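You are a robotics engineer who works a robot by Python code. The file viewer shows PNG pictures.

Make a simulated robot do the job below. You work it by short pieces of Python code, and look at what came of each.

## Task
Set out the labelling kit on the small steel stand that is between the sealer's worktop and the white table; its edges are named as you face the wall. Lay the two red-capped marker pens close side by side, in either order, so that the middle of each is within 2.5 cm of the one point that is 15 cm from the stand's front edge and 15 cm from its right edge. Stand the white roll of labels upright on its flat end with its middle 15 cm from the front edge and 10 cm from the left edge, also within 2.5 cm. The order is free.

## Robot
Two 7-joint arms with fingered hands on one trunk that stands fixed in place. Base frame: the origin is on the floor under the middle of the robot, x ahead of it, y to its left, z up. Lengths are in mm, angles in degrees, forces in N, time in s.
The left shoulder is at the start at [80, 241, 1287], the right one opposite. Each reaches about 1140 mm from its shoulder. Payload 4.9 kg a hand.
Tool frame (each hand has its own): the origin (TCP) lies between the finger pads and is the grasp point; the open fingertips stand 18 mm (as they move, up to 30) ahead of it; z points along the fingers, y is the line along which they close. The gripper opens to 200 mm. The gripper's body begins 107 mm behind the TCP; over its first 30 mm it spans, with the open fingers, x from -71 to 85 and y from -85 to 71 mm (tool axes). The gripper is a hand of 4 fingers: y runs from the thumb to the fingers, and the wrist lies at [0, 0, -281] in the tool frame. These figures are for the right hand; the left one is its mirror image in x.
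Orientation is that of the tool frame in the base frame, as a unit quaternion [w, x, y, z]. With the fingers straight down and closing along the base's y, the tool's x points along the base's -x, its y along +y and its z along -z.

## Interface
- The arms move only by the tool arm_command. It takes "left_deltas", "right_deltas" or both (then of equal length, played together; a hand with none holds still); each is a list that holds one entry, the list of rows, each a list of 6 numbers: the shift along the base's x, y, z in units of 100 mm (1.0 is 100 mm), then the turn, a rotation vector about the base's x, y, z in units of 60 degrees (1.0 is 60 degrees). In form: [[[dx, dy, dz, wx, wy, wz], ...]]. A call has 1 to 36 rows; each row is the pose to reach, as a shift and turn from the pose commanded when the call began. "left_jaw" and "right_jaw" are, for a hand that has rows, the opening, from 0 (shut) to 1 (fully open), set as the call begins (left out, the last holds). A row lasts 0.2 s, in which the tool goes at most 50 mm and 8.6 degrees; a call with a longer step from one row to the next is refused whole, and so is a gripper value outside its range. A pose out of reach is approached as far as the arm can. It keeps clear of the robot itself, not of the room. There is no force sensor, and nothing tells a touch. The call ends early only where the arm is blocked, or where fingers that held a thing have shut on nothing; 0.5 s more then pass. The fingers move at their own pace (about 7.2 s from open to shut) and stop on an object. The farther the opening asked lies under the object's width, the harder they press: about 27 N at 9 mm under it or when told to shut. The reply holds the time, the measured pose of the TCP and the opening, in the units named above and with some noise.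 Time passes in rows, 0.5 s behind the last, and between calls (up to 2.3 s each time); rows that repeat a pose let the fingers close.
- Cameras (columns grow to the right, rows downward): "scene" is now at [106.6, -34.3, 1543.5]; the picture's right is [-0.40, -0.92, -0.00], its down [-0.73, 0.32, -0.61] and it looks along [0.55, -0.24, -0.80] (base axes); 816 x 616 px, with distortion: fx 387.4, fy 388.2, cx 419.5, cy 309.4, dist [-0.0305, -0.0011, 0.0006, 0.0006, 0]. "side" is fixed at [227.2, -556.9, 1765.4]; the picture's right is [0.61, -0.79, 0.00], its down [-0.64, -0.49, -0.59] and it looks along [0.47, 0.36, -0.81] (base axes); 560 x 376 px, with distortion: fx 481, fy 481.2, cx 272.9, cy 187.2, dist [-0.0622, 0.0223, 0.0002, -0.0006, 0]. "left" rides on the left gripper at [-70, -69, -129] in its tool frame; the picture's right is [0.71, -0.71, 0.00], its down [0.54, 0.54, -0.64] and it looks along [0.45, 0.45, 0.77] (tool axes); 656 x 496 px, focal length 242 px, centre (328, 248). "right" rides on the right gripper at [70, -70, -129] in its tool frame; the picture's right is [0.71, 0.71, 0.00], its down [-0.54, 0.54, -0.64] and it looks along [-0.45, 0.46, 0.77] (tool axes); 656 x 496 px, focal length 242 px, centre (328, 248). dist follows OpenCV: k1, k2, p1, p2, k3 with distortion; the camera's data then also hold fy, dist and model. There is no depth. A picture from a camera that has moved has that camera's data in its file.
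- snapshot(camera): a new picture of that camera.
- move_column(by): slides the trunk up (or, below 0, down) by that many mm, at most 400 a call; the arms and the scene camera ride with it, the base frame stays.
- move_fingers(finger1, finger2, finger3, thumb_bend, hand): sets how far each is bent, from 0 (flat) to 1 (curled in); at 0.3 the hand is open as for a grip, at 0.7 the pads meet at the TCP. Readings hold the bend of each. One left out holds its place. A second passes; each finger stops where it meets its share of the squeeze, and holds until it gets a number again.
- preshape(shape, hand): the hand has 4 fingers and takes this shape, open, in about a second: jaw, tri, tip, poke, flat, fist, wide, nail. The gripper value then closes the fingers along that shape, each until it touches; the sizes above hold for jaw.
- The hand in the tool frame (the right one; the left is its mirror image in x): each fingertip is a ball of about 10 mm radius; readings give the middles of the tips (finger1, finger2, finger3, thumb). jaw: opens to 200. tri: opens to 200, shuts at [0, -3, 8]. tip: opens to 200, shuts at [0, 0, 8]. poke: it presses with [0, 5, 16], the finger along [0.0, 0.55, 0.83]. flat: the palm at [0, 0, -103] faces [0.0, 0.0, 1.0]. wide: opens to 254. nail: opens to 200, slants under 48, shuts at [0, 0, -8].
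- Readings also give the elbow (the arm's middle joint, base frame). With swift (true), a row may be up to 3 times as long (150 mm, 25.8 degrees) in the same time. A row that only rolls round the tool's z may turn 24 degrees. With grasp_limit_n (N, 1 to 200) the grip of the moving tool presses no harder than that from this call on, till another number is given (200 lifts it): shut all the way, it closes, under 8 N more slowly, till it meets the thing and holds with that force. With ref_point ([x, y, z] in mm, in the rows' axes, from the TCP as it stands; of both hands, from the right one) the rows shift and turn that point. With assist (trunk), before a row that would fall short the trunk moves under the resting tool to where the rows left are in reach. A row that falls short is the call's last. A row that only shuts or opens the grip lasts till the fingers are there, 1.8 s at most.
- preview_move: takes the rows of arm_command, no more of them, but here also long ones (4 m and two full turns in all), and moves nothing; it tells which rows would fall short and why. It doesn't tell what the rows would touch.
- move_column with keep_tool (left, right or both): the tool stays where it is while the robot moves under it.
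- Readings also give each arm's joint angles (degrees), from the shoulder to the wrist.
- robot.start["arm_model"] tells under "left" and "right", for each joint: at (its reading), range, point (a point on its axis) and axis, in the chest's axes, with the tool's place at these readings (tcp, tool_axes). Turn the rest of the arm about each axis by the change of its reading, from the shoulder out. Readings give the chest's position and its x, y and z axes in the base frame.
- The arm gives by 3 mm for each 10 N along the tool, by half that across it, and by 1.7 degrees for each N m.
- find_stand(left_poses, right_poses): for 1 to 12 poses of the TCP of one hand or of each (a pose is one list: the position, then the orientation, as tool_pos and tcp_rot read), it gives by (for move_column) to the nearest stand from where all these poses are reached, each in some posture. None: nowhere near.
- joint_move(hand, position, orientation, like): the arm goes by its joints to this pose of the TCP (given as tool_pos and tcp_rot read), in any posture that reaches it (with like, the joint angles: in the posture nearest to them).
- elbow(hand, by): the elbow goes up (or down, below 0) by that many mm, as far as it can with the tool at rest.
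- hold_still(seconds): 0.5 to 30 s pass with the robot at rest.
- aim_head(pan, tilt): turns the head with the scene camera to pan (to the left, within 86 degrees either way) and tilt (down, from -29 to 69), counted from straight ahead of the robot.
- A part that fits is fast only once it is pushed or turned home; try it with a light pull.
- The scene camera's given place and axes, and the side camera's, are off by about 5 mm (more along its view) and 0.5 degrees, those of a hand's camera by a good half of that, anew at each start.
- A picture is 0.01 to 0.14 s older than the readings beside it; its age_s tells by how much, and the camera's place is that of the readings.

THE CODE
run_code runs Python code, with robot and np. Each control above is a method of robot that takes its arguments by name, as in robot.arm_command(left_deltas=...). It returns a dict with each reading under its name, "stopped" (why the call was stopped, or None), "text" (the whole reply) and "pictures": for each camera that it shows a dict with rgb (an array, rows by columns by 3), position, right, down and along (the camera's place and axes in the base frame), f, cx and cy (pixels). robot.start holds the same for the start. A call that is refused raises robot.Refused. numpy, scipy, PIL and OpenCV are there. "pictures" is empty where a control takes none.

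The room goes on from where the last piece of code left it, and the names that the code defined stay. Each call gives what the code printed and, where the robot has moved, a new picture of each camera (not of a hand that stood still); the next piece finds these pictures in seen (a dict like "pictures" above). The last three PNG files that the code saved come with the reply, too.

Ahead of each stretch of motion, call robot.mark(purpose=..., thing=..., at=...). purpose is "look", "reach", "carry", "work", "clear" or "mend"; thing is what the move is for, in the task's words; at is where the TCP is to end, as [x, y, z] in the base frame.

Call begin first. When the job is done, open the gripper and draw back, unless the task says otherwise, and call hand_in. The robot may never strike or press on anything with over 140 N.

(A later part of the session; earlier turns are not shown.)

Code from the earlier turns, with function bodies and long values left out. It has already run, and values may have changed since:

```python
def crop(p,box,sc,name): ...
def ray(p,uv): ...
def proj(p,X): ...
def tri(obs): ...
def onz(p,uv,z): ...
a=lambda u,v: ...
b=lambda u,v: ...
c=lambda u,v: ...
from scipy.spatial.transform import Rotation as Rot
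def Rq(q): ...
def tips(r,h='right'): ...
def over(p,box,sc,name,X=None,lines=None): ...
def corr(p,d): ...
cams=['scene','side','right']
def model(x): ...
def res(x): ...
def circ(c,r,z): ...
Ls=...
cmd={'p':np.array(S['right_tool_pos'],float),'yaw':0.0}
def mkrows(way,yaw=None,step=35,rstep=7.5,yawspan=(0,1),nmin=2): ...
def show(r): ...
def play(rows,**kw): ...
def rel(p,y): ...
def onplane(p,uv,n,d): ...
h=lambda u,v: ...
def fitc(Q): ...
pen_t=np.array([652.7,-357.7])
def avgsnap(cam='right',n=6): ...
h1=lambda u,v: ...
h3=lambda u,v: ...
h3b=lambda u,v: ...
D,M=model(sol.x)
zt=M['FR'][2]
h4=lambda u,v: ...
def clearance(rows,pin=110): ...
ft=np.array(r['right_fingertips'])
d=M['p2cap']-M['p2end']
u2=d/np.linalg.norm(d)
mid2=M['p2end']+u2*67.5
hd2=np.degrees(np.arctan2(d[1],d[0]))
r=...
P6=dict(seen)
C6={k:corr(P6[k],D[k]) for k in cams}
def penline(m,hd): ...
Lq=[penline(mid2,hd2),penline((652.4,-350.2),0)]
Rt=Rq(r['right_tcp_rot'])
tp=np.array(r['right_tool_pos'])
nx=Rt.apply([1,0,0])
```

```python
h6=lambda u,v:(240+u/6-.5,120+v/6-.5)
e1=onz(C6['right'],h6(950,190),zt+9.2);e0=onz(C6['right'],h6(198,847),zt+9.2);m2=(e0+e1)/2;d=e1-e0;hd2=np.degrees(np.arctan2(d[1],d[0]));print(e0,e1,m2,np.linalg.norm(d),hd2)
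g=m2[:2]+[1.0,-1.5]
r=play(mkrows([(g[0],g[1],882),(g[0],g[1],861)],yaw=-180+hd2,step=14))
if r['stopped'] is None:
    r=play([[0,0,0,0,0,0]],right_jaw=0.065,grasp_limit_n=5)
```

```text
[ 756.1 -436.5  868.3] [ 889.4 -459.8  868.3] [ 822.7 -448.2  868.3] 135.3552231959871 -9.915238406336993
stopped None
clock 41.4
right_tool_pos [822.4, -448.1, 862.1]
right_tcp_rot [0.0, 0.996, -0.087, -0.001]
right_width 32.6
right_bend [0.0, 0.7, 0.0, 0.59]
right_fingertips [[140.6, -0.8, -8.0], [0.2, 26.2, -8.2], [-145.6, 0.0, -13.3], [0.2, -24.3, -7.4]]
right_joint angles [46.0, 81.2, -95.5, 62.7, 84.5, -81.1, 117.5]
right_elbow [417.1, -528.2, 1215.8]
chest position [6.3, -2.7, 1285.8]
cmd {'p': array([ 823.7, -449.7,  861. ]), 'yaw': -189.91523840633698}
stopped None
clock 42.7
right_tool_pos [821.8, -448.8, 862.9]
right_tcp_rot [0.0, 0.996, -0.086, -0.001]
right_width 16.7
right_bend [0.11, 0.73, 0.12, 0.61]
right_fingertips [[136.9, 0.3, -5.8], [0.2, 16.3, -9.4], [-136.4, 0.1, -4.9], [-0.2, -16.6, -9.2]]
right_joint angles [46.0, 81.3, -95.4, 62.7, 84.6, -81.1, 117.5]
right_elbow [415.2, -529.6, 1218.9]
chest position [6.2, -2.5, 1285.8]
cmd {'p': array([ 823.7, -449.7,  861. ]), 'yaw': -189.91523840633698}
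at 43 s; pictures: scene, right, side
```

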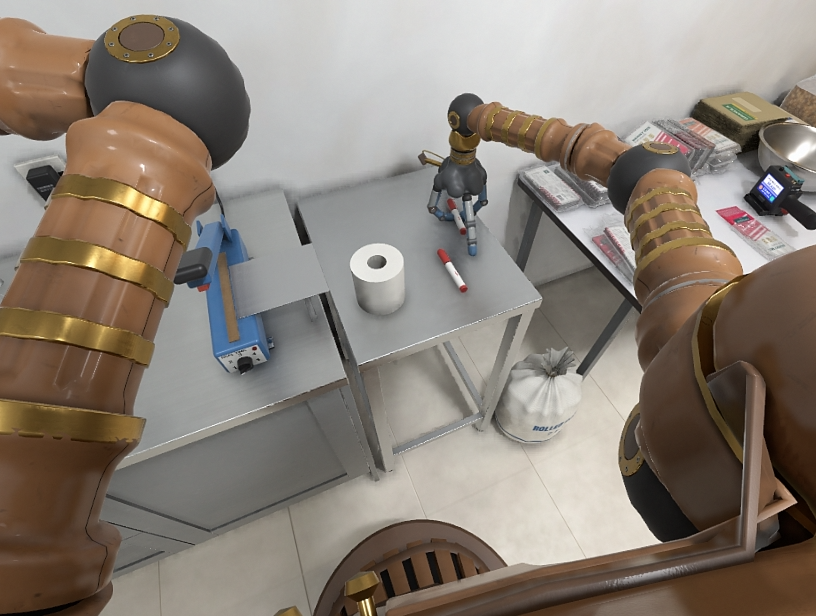

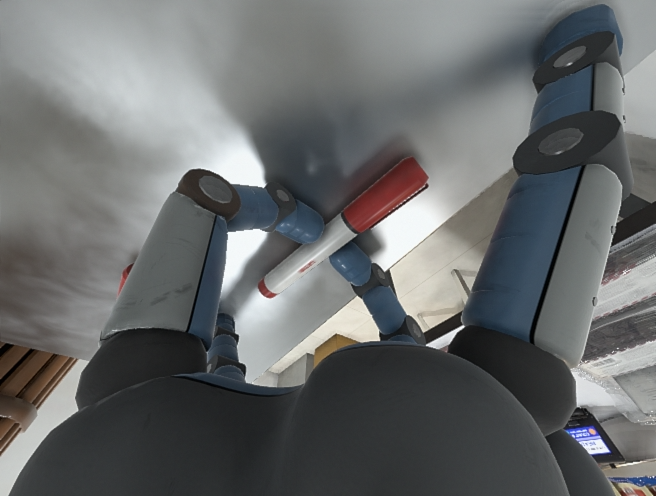

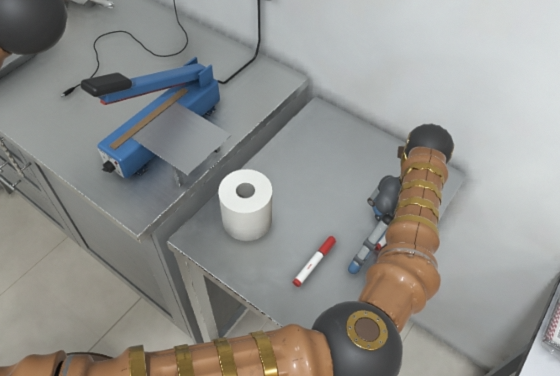

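```python
end=[656,-424.5,861.7]
robot.mark(purpose='carry',thing='second red-capped marker pen',at=end)
r=robot.move_fingers(finger1=0.0,finger3=0.0,hand='right');show(r)
p0=cmd['p']
rows=mkrows([(p0[0],p0[1],882),(p0[0]-2,p0[1],897),(658,-424.5,897),(656,-424.5,882),end],yaw=-180.7,step=22,rstep=4,yawspan=(0.15,0.8))
if max(r['right_bend'][0],r['right_bend'][2])<0.1:
    r=play(rows)
```

```text
stopped None
clock 43.7
right_tool_pos [820.9, -448.4, 861.8]
right_tcp_rot [0.0, 0.996, -0.086, -0.002]
right_width 125.5
right_bend [0.02, 0.73, 0.1, 0.61]
right_fingertips [[138.9, -0.1, -7.4], [0.2, 16.3, -9.4], [-137.6, -0.5, -7.0], [-0.2, -16.6, -9.2]]
right_joint angles [46.0, 81.2, -95.4, 62.5, 84.7, -81.2, 117.3]
right_elbow [419.3, -529.4, 1216.5]
chest position [6.4, -2.5, 1285.7]
at 44 s; pictures: scene, right, side
```

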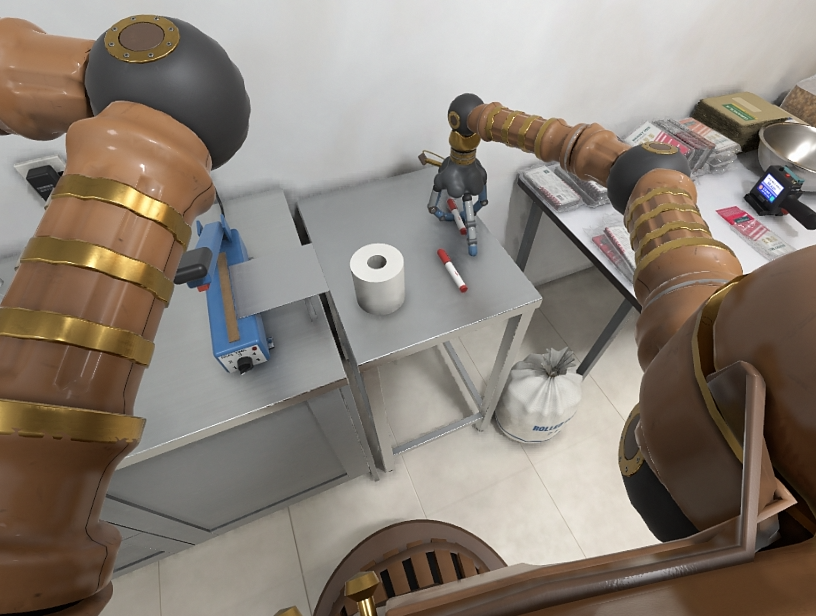

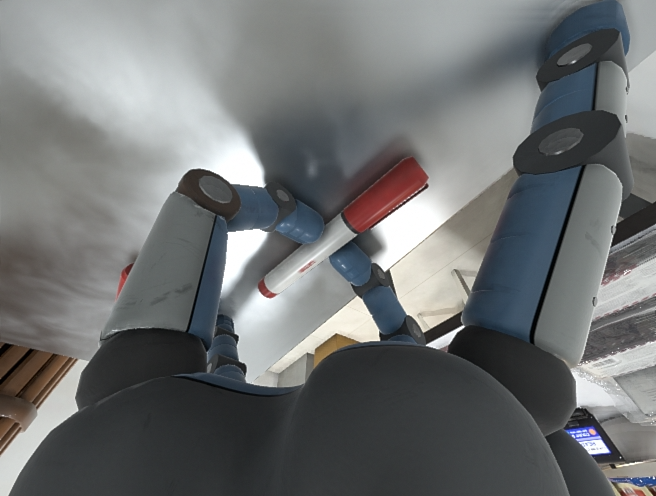

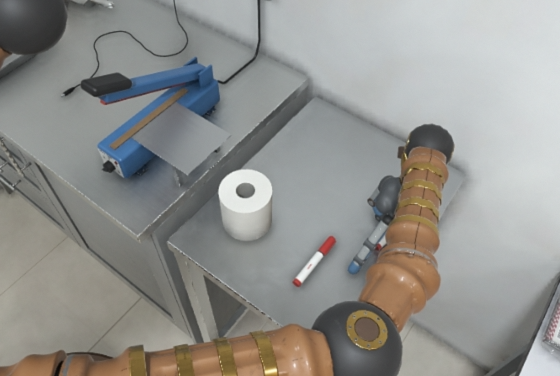

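```python
r=play(rows)
```

```text
stopped None
clock 46.9
right_tool_pos [655.5, -423.8, 863.1]
right_tcp_rot [-0.001, 1.0, -0.006, -0.001]
right_width 127.4
right_bend [0.0, 0.73, 0.06, 0.61]
right_fingertips [[141.0, 0.1, -9.1], [0.2, 16.3, -9.4], [-138.9, -0.1, -7.4], [-0.2, -16.6, -9.2]]
right_joint angles [65.8, 82.1, -100.7, 100.2, 80.2, -81.0, 126.6]
right_elbow [297.7, -628.0, 1219.0]
chest position [7.2, -1.0, 1287.5]
cmd {'p': array([ 656. , -424.5,  861.7]), 'yaw': -180.7}
at 47 s; pictures: scene, right, side
```

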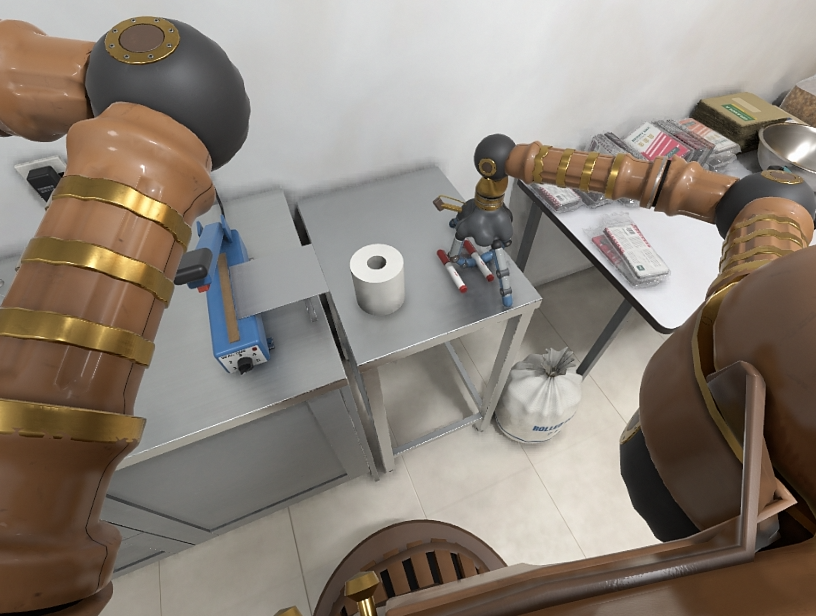

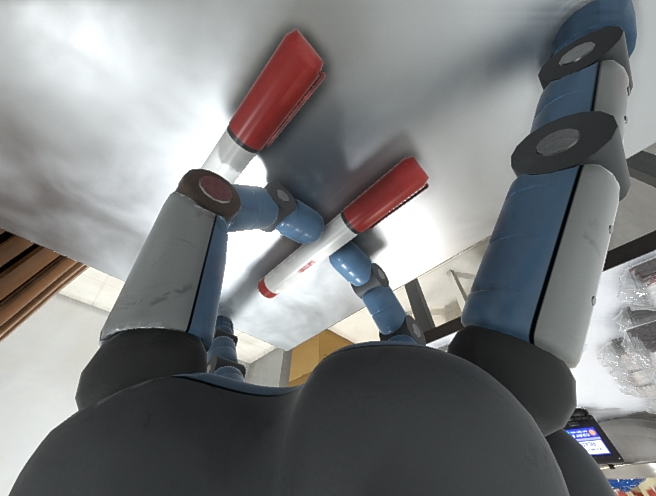

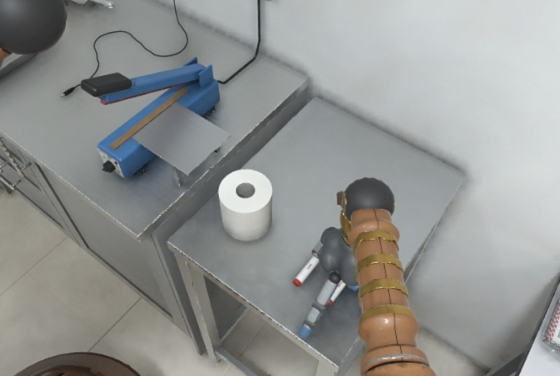

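```python
P7=dict(seen);H7=corr(P7['right'],D['right'])
ca=onz(H7,(310,44),zt+9.2);ju=onz(H7,(244,140),zt+9.2);d=ca-ju;d/=np.linalg.norm(d);m1=ca-67.6*d;print('pen1',m1,np.degrees(np.arctan2(d[1],d[0])))
ca=onz(H7,(420,168),zt+9.2);en=onz(H7,(266,289),zt+9.2);d=ca-en;m2=(ca+en)/2;print('pen2',m2,np.linalg.norm(d),np.degrees(np.arctan2(d[1],d[0])))
robot.mark(purpose='clear',thing='second red-capped marker pen',at=[656,-424.5,890])
r=play([[0,0,0,0,0,0]],right_jaw=0.16)
ft=np.array(r['right_fingertips'])
pitch=-4
off=Rot.from_rotvec([0,np.radians(pitch),0]).apply(Rq(r['right_tcp_rot']).apply([-145.3,0,-13.2]));print(off)
tgt=np.array([m2[0],m2[1]-29,zt+11.5])-off+[0.8,-1.0,-0.7];print(tgt)
rows=mkrows([(656,-424.5,888),(658,-425,908),(tgt[0]-2,tgt[1],908),(tgt[0],tgt[1],890),tgt],step=25)
n=len(rows)
for i,q in enumerate(rows): q[4]=pitch/60*float(np.clip(((i+1)/n-0.25)/0.55,0,1))
if r['right_shape']=='nail' and ft[1,1]-ft[3,1]>43:
    robot.mark(purpose='reach',thing='second red-capped marker pen',at=tgt.tolist())
    r=play(rows);print(tips(r))
```

```text
pen1 [ 652.9 -351.2  868.3] 0.8918791366889307
pen2 [ 655.3 -423.4  868.3] 136.7430353631707 -0.5022512999074481
stopped None
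clock 48.4
right_tool_pos [655.3, -424.2, 863.0]
right_tcp_rot [-0.001, 1.0, -0.006, -0.001]
right_width 32.1
right_bend [0.0, 0.7, 0.0, 0.59]
right_fingertips [[143.0, -0.1, -10.6], [-0.3, 25.2, -7.9], [-145.4, 0.2, -12.5], [0.4, -26.2, -7.9]]
right_joint angles [65.9, 82.1, -100.7, 100.3, 80.2, -80.9, 126.6]
right_elbow [297.7, -628.0, 1219.0]
chest position [7.2, -1.0, 1287.5]
cmd {'p': array([ 656. , -424.5,  861.7]), 'yaw': -180.7}
[-145.9    1.7    3.3]
[ 801.9 -455.1  866.6]
stopped None
clock 51.3
right_tool_pos [801.0, -454.0, 866.8]
right_tcp_rot [0.0, 0.999, -0.006, 0.033]
right_width 32.1
right_bend [0.0, 0.7, 0.0, 0.59]
right_fingertips [[144.6, 0.0, -11.7], [-0.3, 25.2, -7.9], [-145.9, 0.2, -13.6], [0.4, -26.2, -7.9]]
right_joint angles [52.4, 82.1, -97.0, 73.4, 82.7, -77.3, 112.8]
right_elbow [383.1, -564.1, 1217.8]
chest position [6.5, -2.1, 1285.6]
cmd {'p': array([ 801.9, -455.1,  866.6]), 'yaw': -180.7}
[[ 944.5 -455.7  888. ]
 [ 799.9 -479.2  874.7]
 [ 654.5 -452.4  870.7]
 [ 801.2 -427.8  874.7]]
at 51 s; pictures: scene, right, side
```

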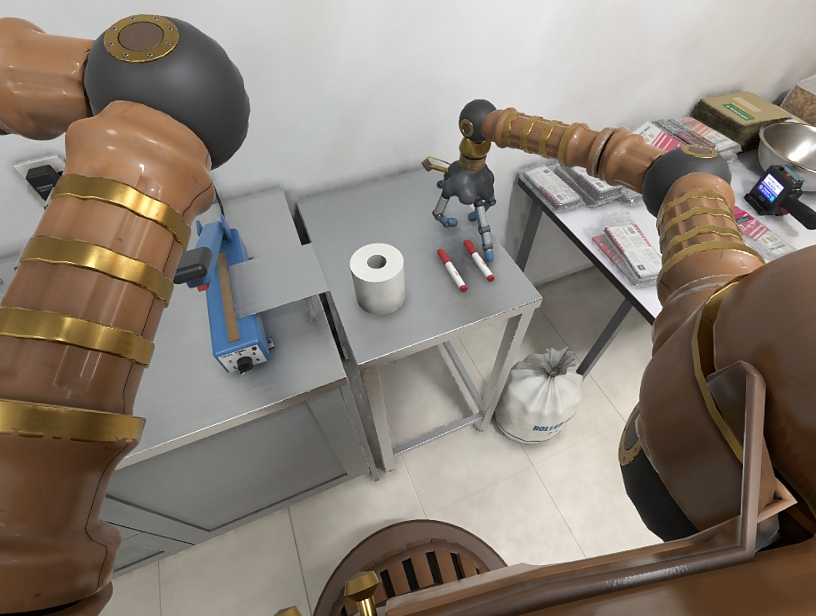

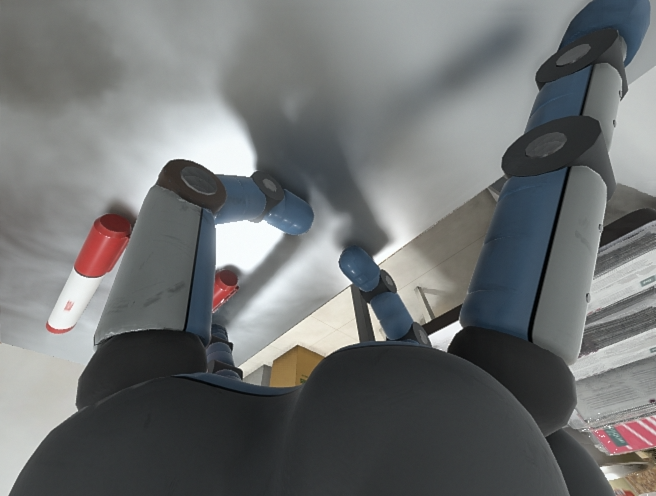

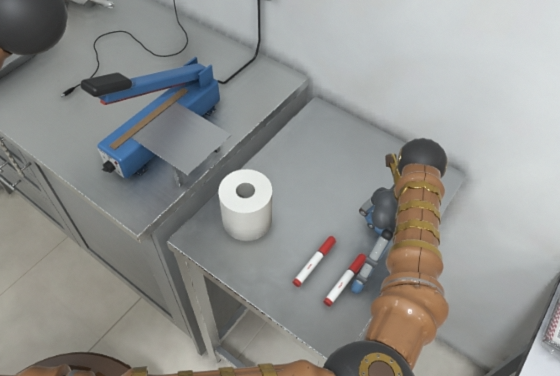

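```python
robot.mark(purpose='work',thing='second red-capped marker pen',at=[802.5,-393,866.6])
r=play(mkrows([cmd['p']+[0.7,38,0]],step=7))
print(tips(r)[2])
Sd=corr(robot.snapshot(camera='side')['pictures']['side'],D['side']);Sc=corr(robot.snapshot(camera='scene')['pictures']['scene'],D['scene'])
Lq=[penline((655,tips(r)[2][1]+19),0),penline(m1,0)]
over(Sd,(270,220,380,320),9,'a.png',tips(r),Lq);over(Sc,(410,220,520,310),9,'b.png',tips(r),Lq)
```

```text
stopped None
clock 53.1
right_tool_pos [801.1, -417.5, 866.6]
right_tcp_rot [0.001, 0.999, -0.006, 0.033]
right_width 32.1
right_bend [0.0, 0.7, 0.0, 0.59]
right_fingertips [[144.6, 0.0, -11.7], [-0.3, 25.2, -7.9], [-145.9, 0.2, -13.6], [0.4, -26.2, -7.9]]
right_joint angles [50.6, 81.6, -96.4, 75.5, 81.4, -78.1, 116.9]
right_elbow [394.7, -557.5, 1216.9]
chest position [6.5, -1.9, 1285.6]
cmd {'p': array([ 802.6, -417.1,  866.6]), 'yaw': -180.7}
[ 654.6 -415.9  870.5]
at 53 s; pictures: scene, right, side, a.png, b.png
```

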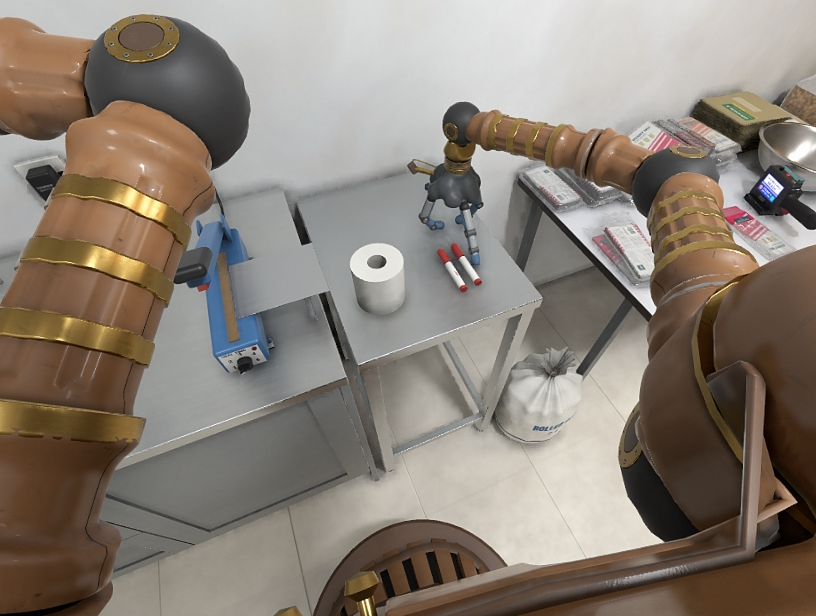

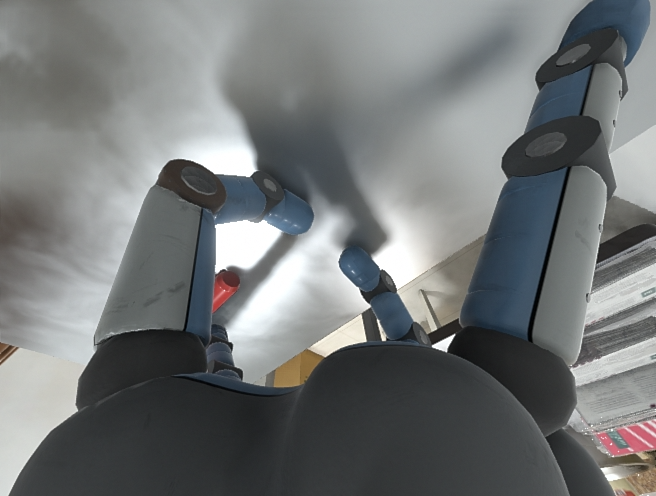

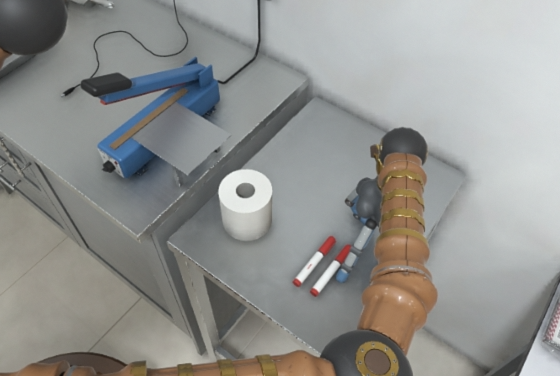

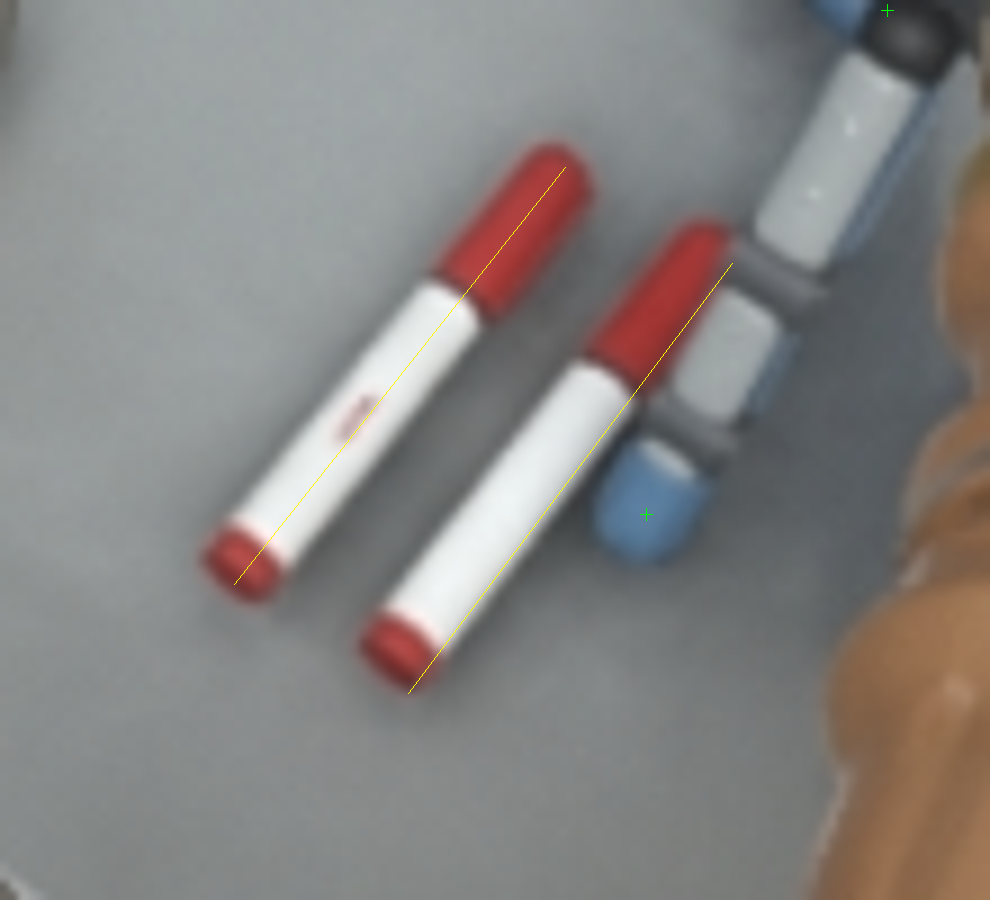

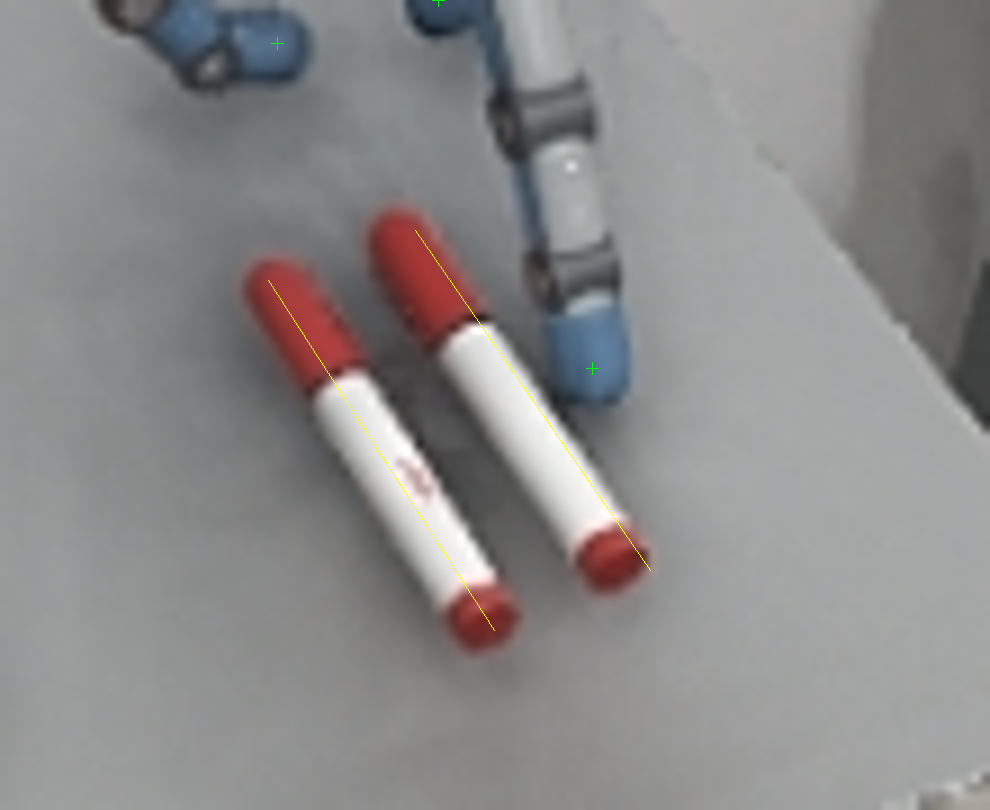

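```python
r=play(mkrows([cmd['p']+[0.5,22.5,0]],step=4))
print(tips(r)[2])
Sd=corr(robot.snapshot(camera='side')['pictures']['side'],D['side']);Sc=corr(robot.snapshot(camera='scene')['pictures']['scene'],D['scene'])
Lq=[circ(pen_t,25,zt+9.2)]
over(Sd,(270,220,380,320),9,'a.png',tips(r),Lq);over(Sc,(410,220,520,310),9,'b.png',tips(r),Lq)
```

```text
stopped None
clock 55.4
right_tool_pos [803.5, -393.8, 866.2]
right_tcp_rot [0.0, 0.999, -0.005, 0.033]
right_width 32.1
right_bend [0.0, 0.7, 0.0, 0.59]
right_fingertips [[144.6, 0.0, -11.7], [-0.3, 25.2, -7.9], [-146.0, -0.4, -13.7], [0.4, -26.2, -7.9]]
right_joint angles [49.2, 81.5, -96.8, 76.4, 81.3, -77.8, 119.2]
right_elbow [398.1, -547.9, 1218.1]
chest position [5.9, -2.5, 1287.7]
cmd {'p': array([ 803.1, -394.6,  866.6]), 'yaw': -180.7}
[ 656.9 -391.9  870.2]
at 55 s; pictures: scene, right, side, a.png, b.png
```

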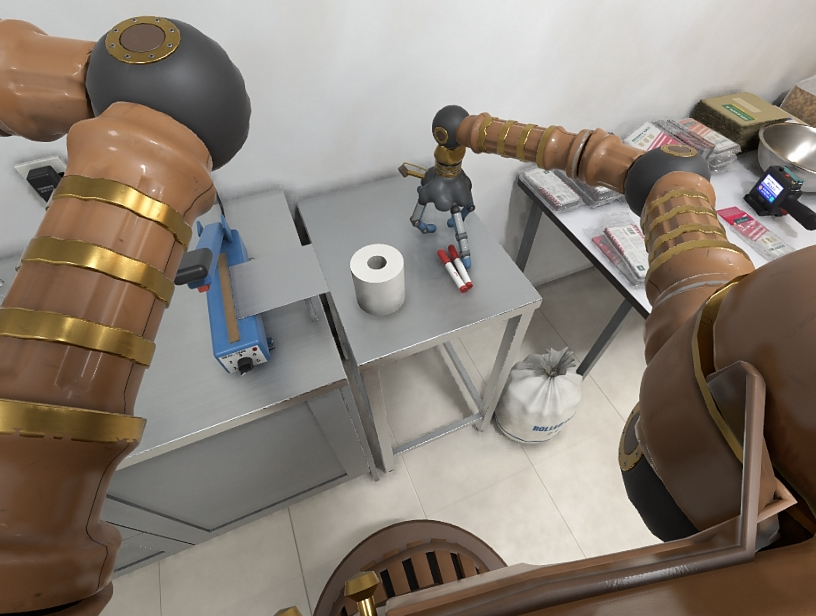

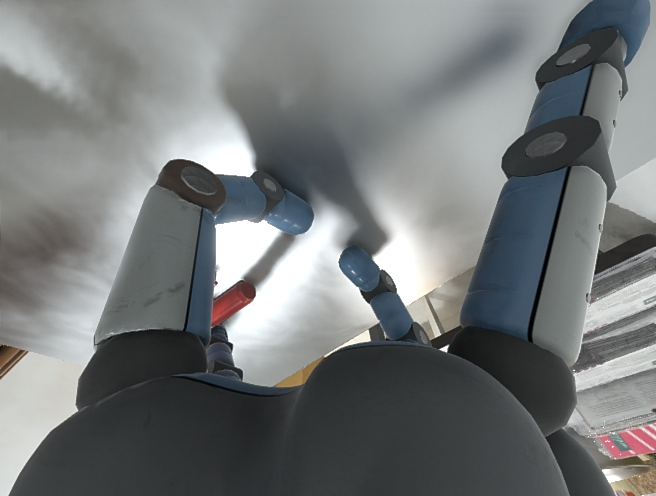

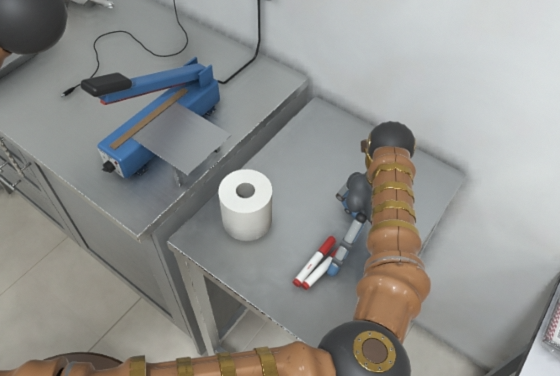

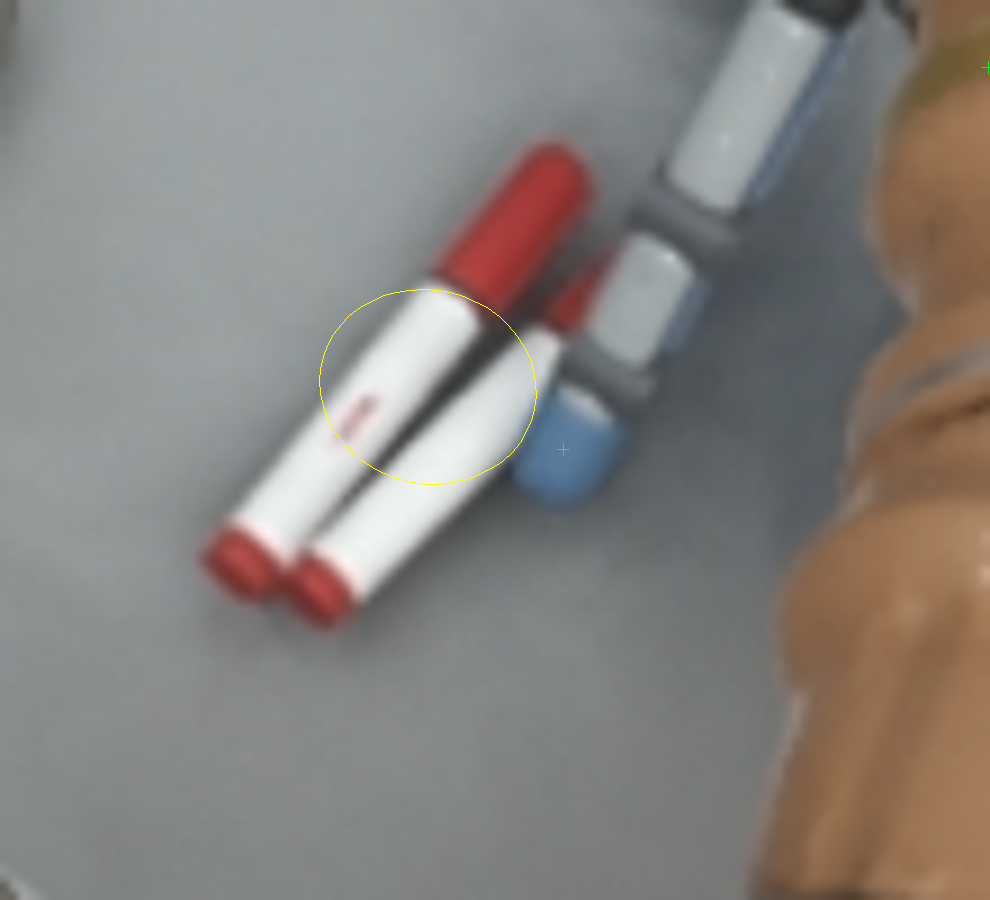

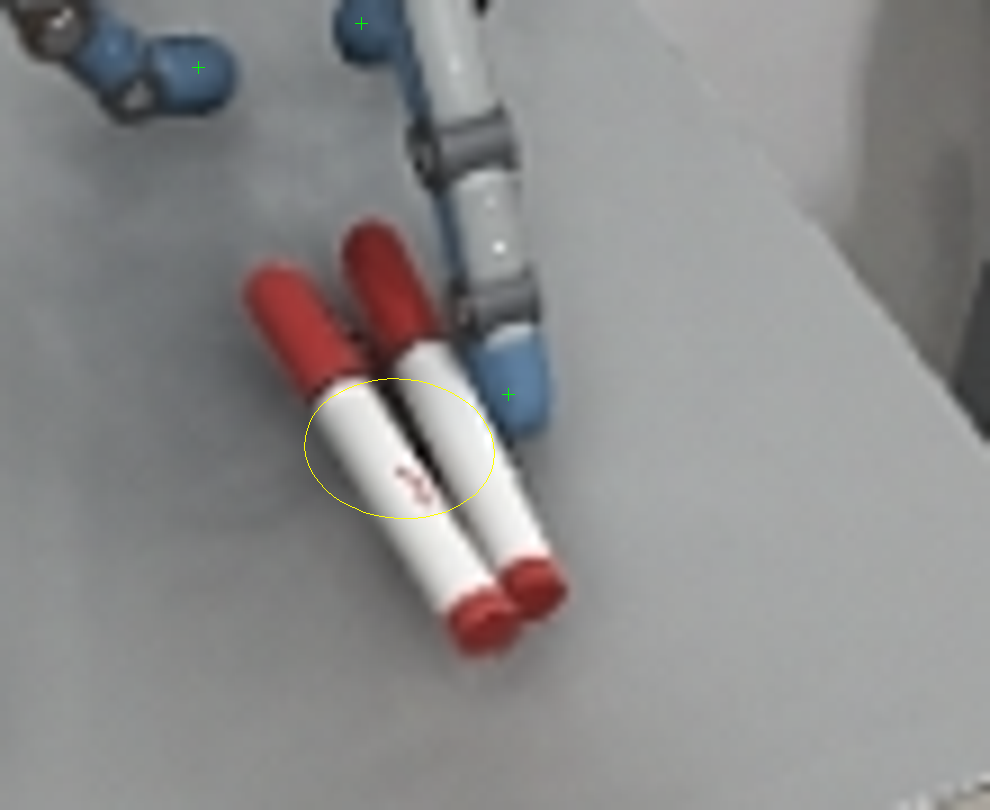

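```python
sd=lambda u,v:(270+u/9-.5,220+v/9-.5);sc=lambda u,v:(410+u/9-.5,220+v/9-.5)
for nm,a_,b_ in[('p1 end',(243,563),(483,626)),('p1 junction',(460,297),(338,378)),('p2 end',(318,591),(534,589)),('p2 junction',None,(419,340))]:
    print(nm,None if a_ is None else onz(Sd,sd(*a_),zt+9.2),onz(Sc,sc(*b_),zt+9.2))
H8=corr(seen['right'],D['right']);print('p2 cap',onz(H8,(246,290),zt+9.2))
over(H8,(190,260,290,360),9,'a.png',tips(r))
```

```text
p1 end [ 590.8 -349.6  868.3] [ 589.5 -350.   868.3]
p1 junction [ 676.3 -350.7  868.3] [ 681.8 -353.7  868.3]
p2 end [ 595.5 -367.   868.3] [ 595.3 -367.6  868.3]
p2 junction None [ 686.1 -380.1  868.3]
p2 cap [ 724.6 -382.2  868.3]
at 55 s; pictures: a.png
```

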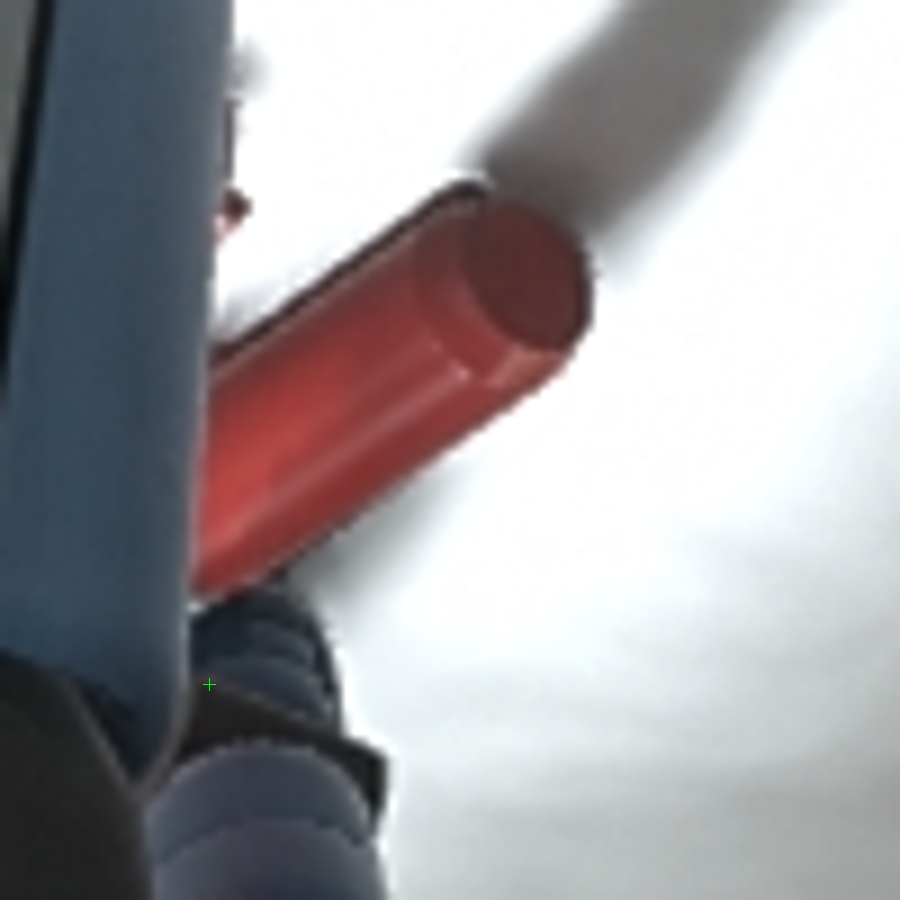

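```python
p0=cmd['p'].copy()
robot.mark(purpose='work',thing='second red-capped marker pen',at=(p0+[40,1.5,0]).tolist())
r=play(mkrows([p0+[3,-8,0],p0+[30,-14,0],p0+[40,-12,0],p0+[40,1.5,0]],step=7))
print(tips(r)[2])
Sd=corr(robot.snapshot(camera='side')['pictures']['side'],D['side']);Sc=corr(robot.snapshot(camera='scene')['pictures']['scene'],D['scene'])
over(Sd,(270,220,380,320),9,'a.png',tips(r),Lq);over(Sc,(410,220,520,310),9,'b.png',tips(r),Lq)
```

```text
stopped None
clock 57.9
right_tool_pos [842.9, -393.8, 866.3]
right_tcp_rot [0.0, 0.999, -0.005, 0.034]
right_width 32.1
right_bend [0.0, 0.7, 0.0, 0.59]
right_fingertips [[144.6, 0.0, -11.7], [-0.3, 25.2, -7.9], [-146.0, -0.4, -13.7], [0.4, -26.2, -7.9]]
right_joint angles [43.8, 81.8, -96.0, 66.6, 83.0, -77.5, 114.6]
right_elbow [426.4, -514.9, 1217.9]
chest position [6.9, -0.9, 1286.0]
cmd {'p': array([ 843.1, -393.1,  866.6]), 'yaw': -180.7}
[ 696.3 -391.9  870. ]
at 58 s; pictures: scene, right, side, a.png, b.png
```

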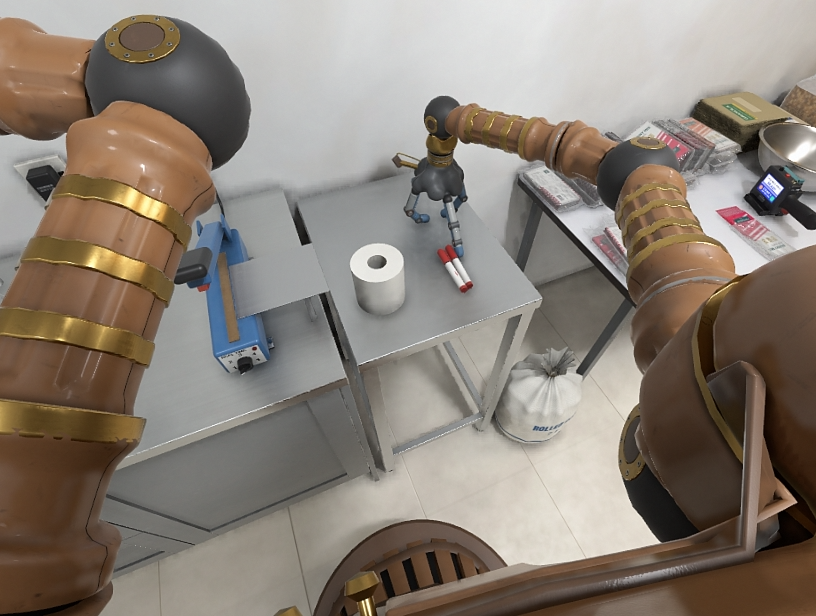

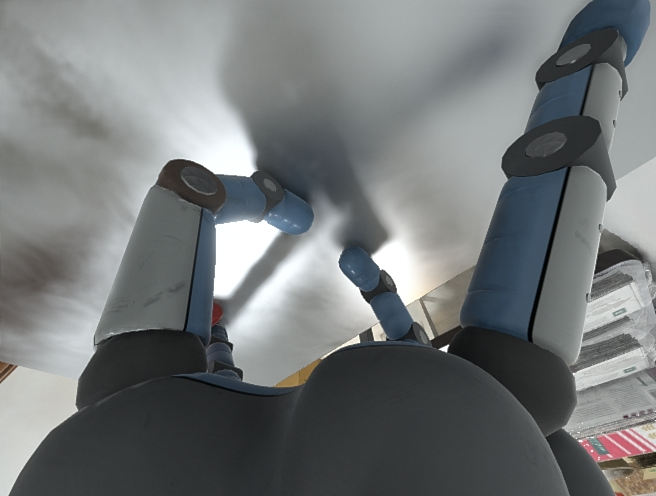

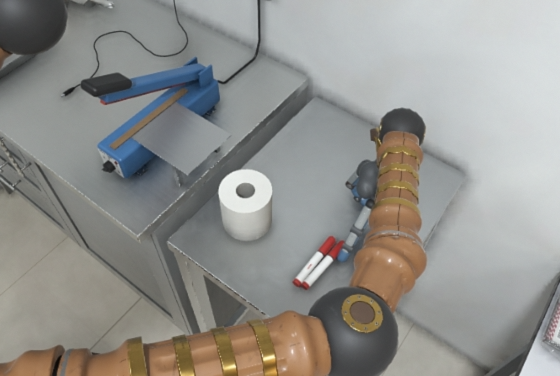

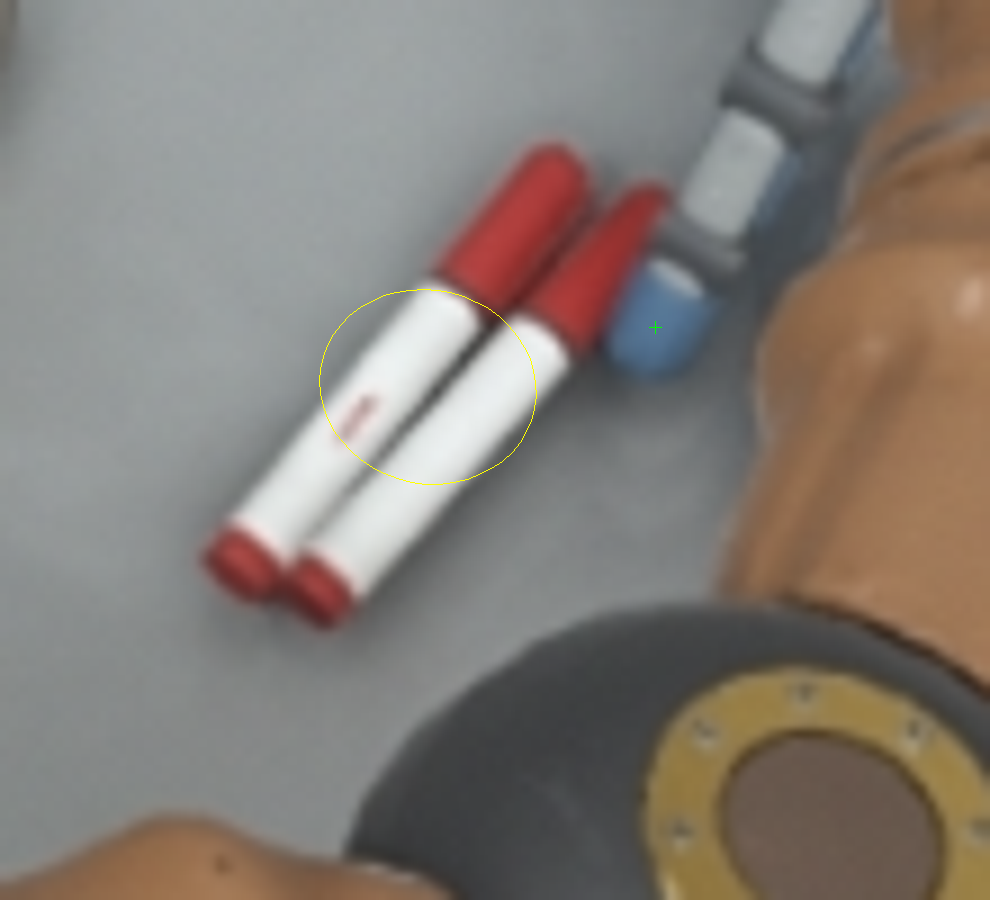

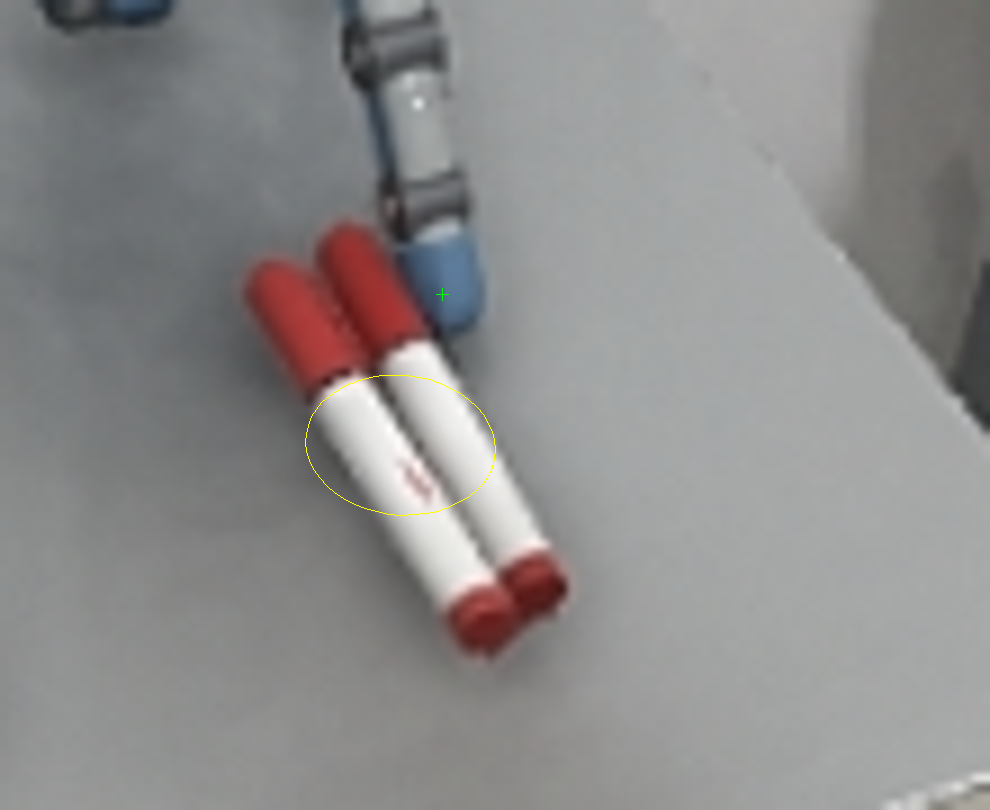

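```python
p0=cmd['p'].copy();end=[690,-540,1090]
robot.mark(purpose='clear',thing='red-capped marker pens',at=end)
rows=mkrows([p0+[0,-25,22],p0+[-5,-60,130],end],step=35)
n=len(rows)
for i,q in enumerate(rows): q[4]=4/60*(i+1)/n
r=play(rows,right_jaw=1.0,grasp_limit_n=200)
```

```text
stopped None
clock 61.0
right_tool_pos [690.4, -540.5, 1091.6]
right_tcp_rot [0.0, 1.0, -0.008, 0.0]
right_width 199.3
right_bend [0.0, 0.3, 0.0, 0.3]
right_fingertips [[143.3, 0.6, -11.3], [0.8, 109.4, 7.6], [-146.0, -0.4, -13.7], [-0.6, -110.1, 8.2]]
right_joint angles [68.3, 96.2, -85.5, 87.7, 95.8, -94.6, 110.9]
right_elbow [284.3, -640.1, 1336.7]
chest position [6.9, -2.8, 1286.6]
cmd {'p': array([ 690., -540., 1090.]), 'yaw': -180.7}
at 61 s; pictures: scene, right, side
```

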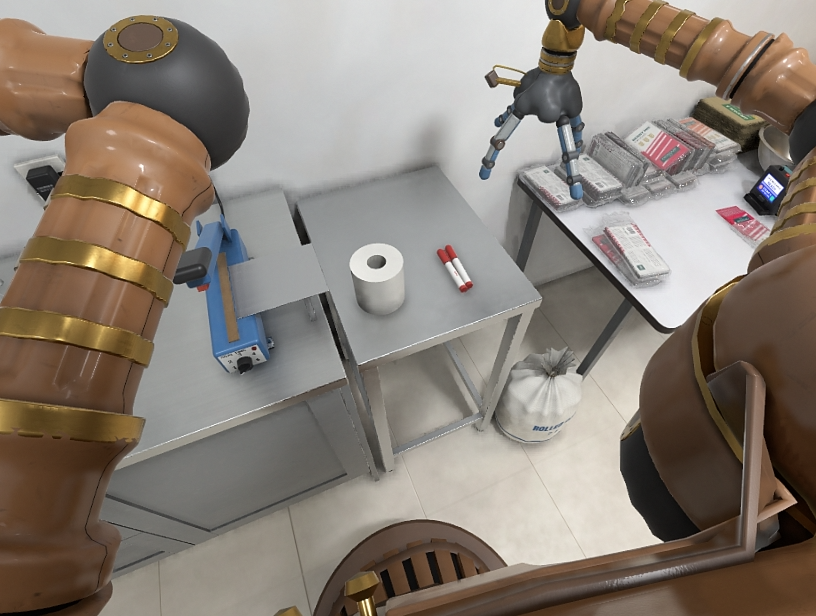

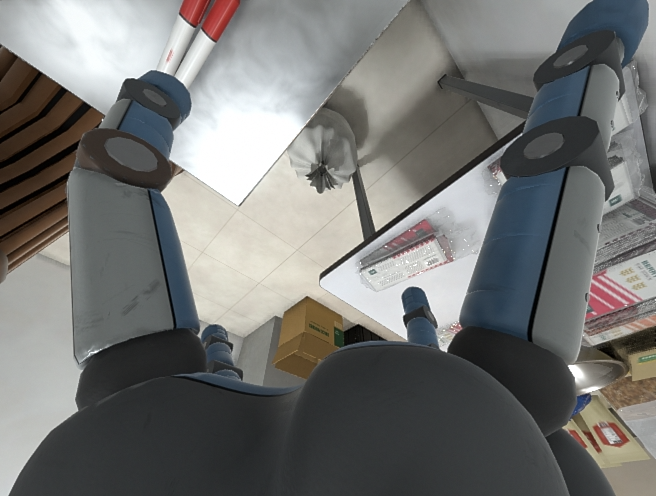

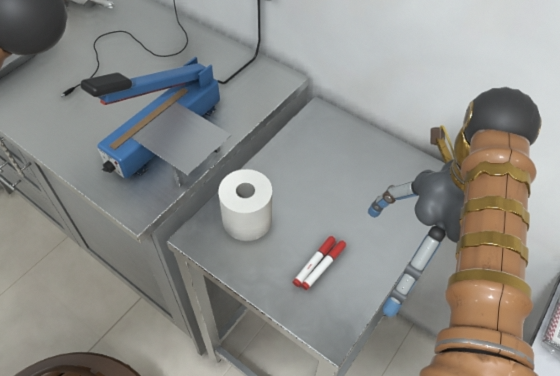

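```python
CF={k:corr(seen[k],D[k]) for k in cams}
FRh=onz(CF['right'],(239,206),zt);print('front right corner',FRh)
for nm,ju,tl in[('pen1',(188,19),(165,71)),('pen2',(209,35),(183,81))]:
    j=onz(CF['right'],ju,zt+9.2);t=onz(CF['right'],tl,zt+9.2);u=(j-t)/np.linalg.norm(j-t);m=j-20.5*u
    print(nm,m,'front',round(m[0]-FRh[0],1),'right',round(m[1]-FRh[1],1),'off',round(np.hypot(m[0]-FRh[0]-150,m[1]-FRh[1]-150),1))
rc,e=tri([(CF['scene'],(376,261.5)),(CF['side'],(245.3,189.5))]);print('roll',rc,e,rc[0]-502.6,-68-rc[1])
Lq=[Ls[0],circ(pen_t,25,zt+9.2),circ((652.5,-168),25,970),circ((652.5,-168),53.5,zt)]
over(CF['side'],(160,140,400,376),4,'a.png',None,Lq);over(CF['scene'],(320,210,560,380),4,'b.png',None,Lq)
```

```text
front right corner [ 502.1 -508.8  859.1]
pen1 [ 650.3 -349.8  868.3] front 148.2 right 159.0 off 9.2
pen2 [ 653.8 -370.9  868.3] front 151.8 right 137.9 off 12.2
roll [ 652.3 -171.7  969.2] [0.6, 0.6] 149.65400106082723 103.70647161532273
at 61 s; pictures: a.png, b.png
```

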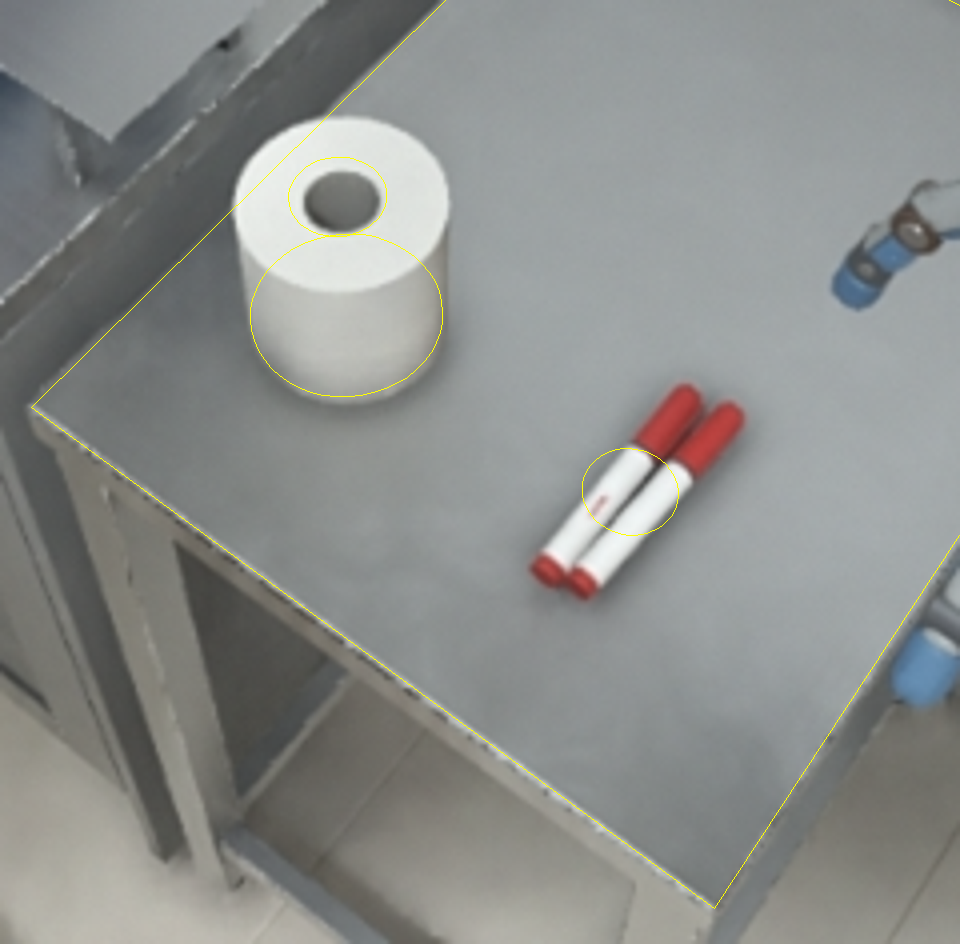

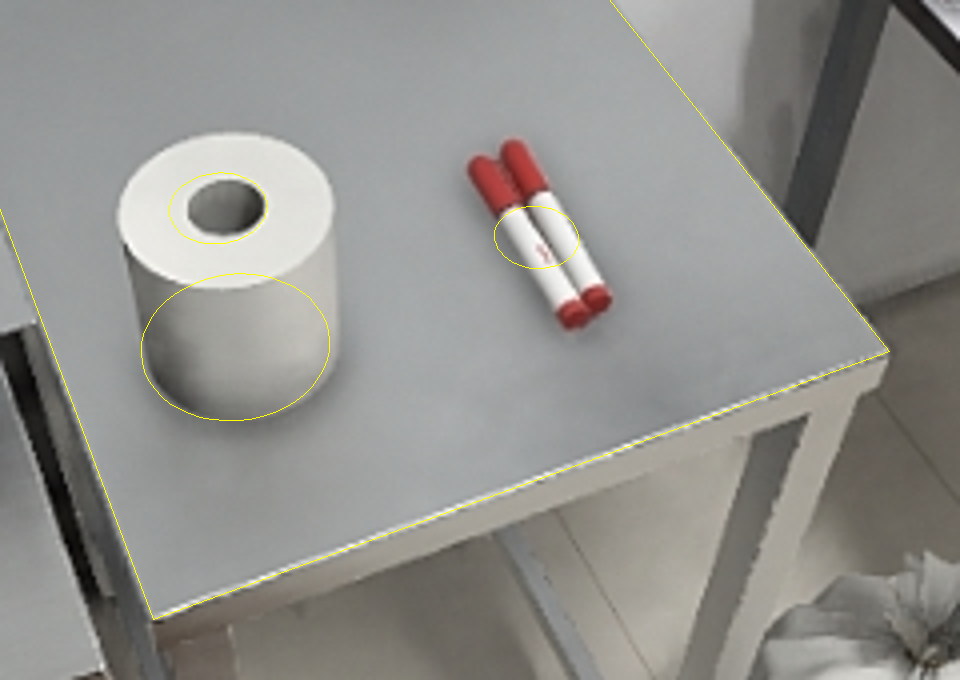

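Request:
hand_in()

```text
Handed in.
```

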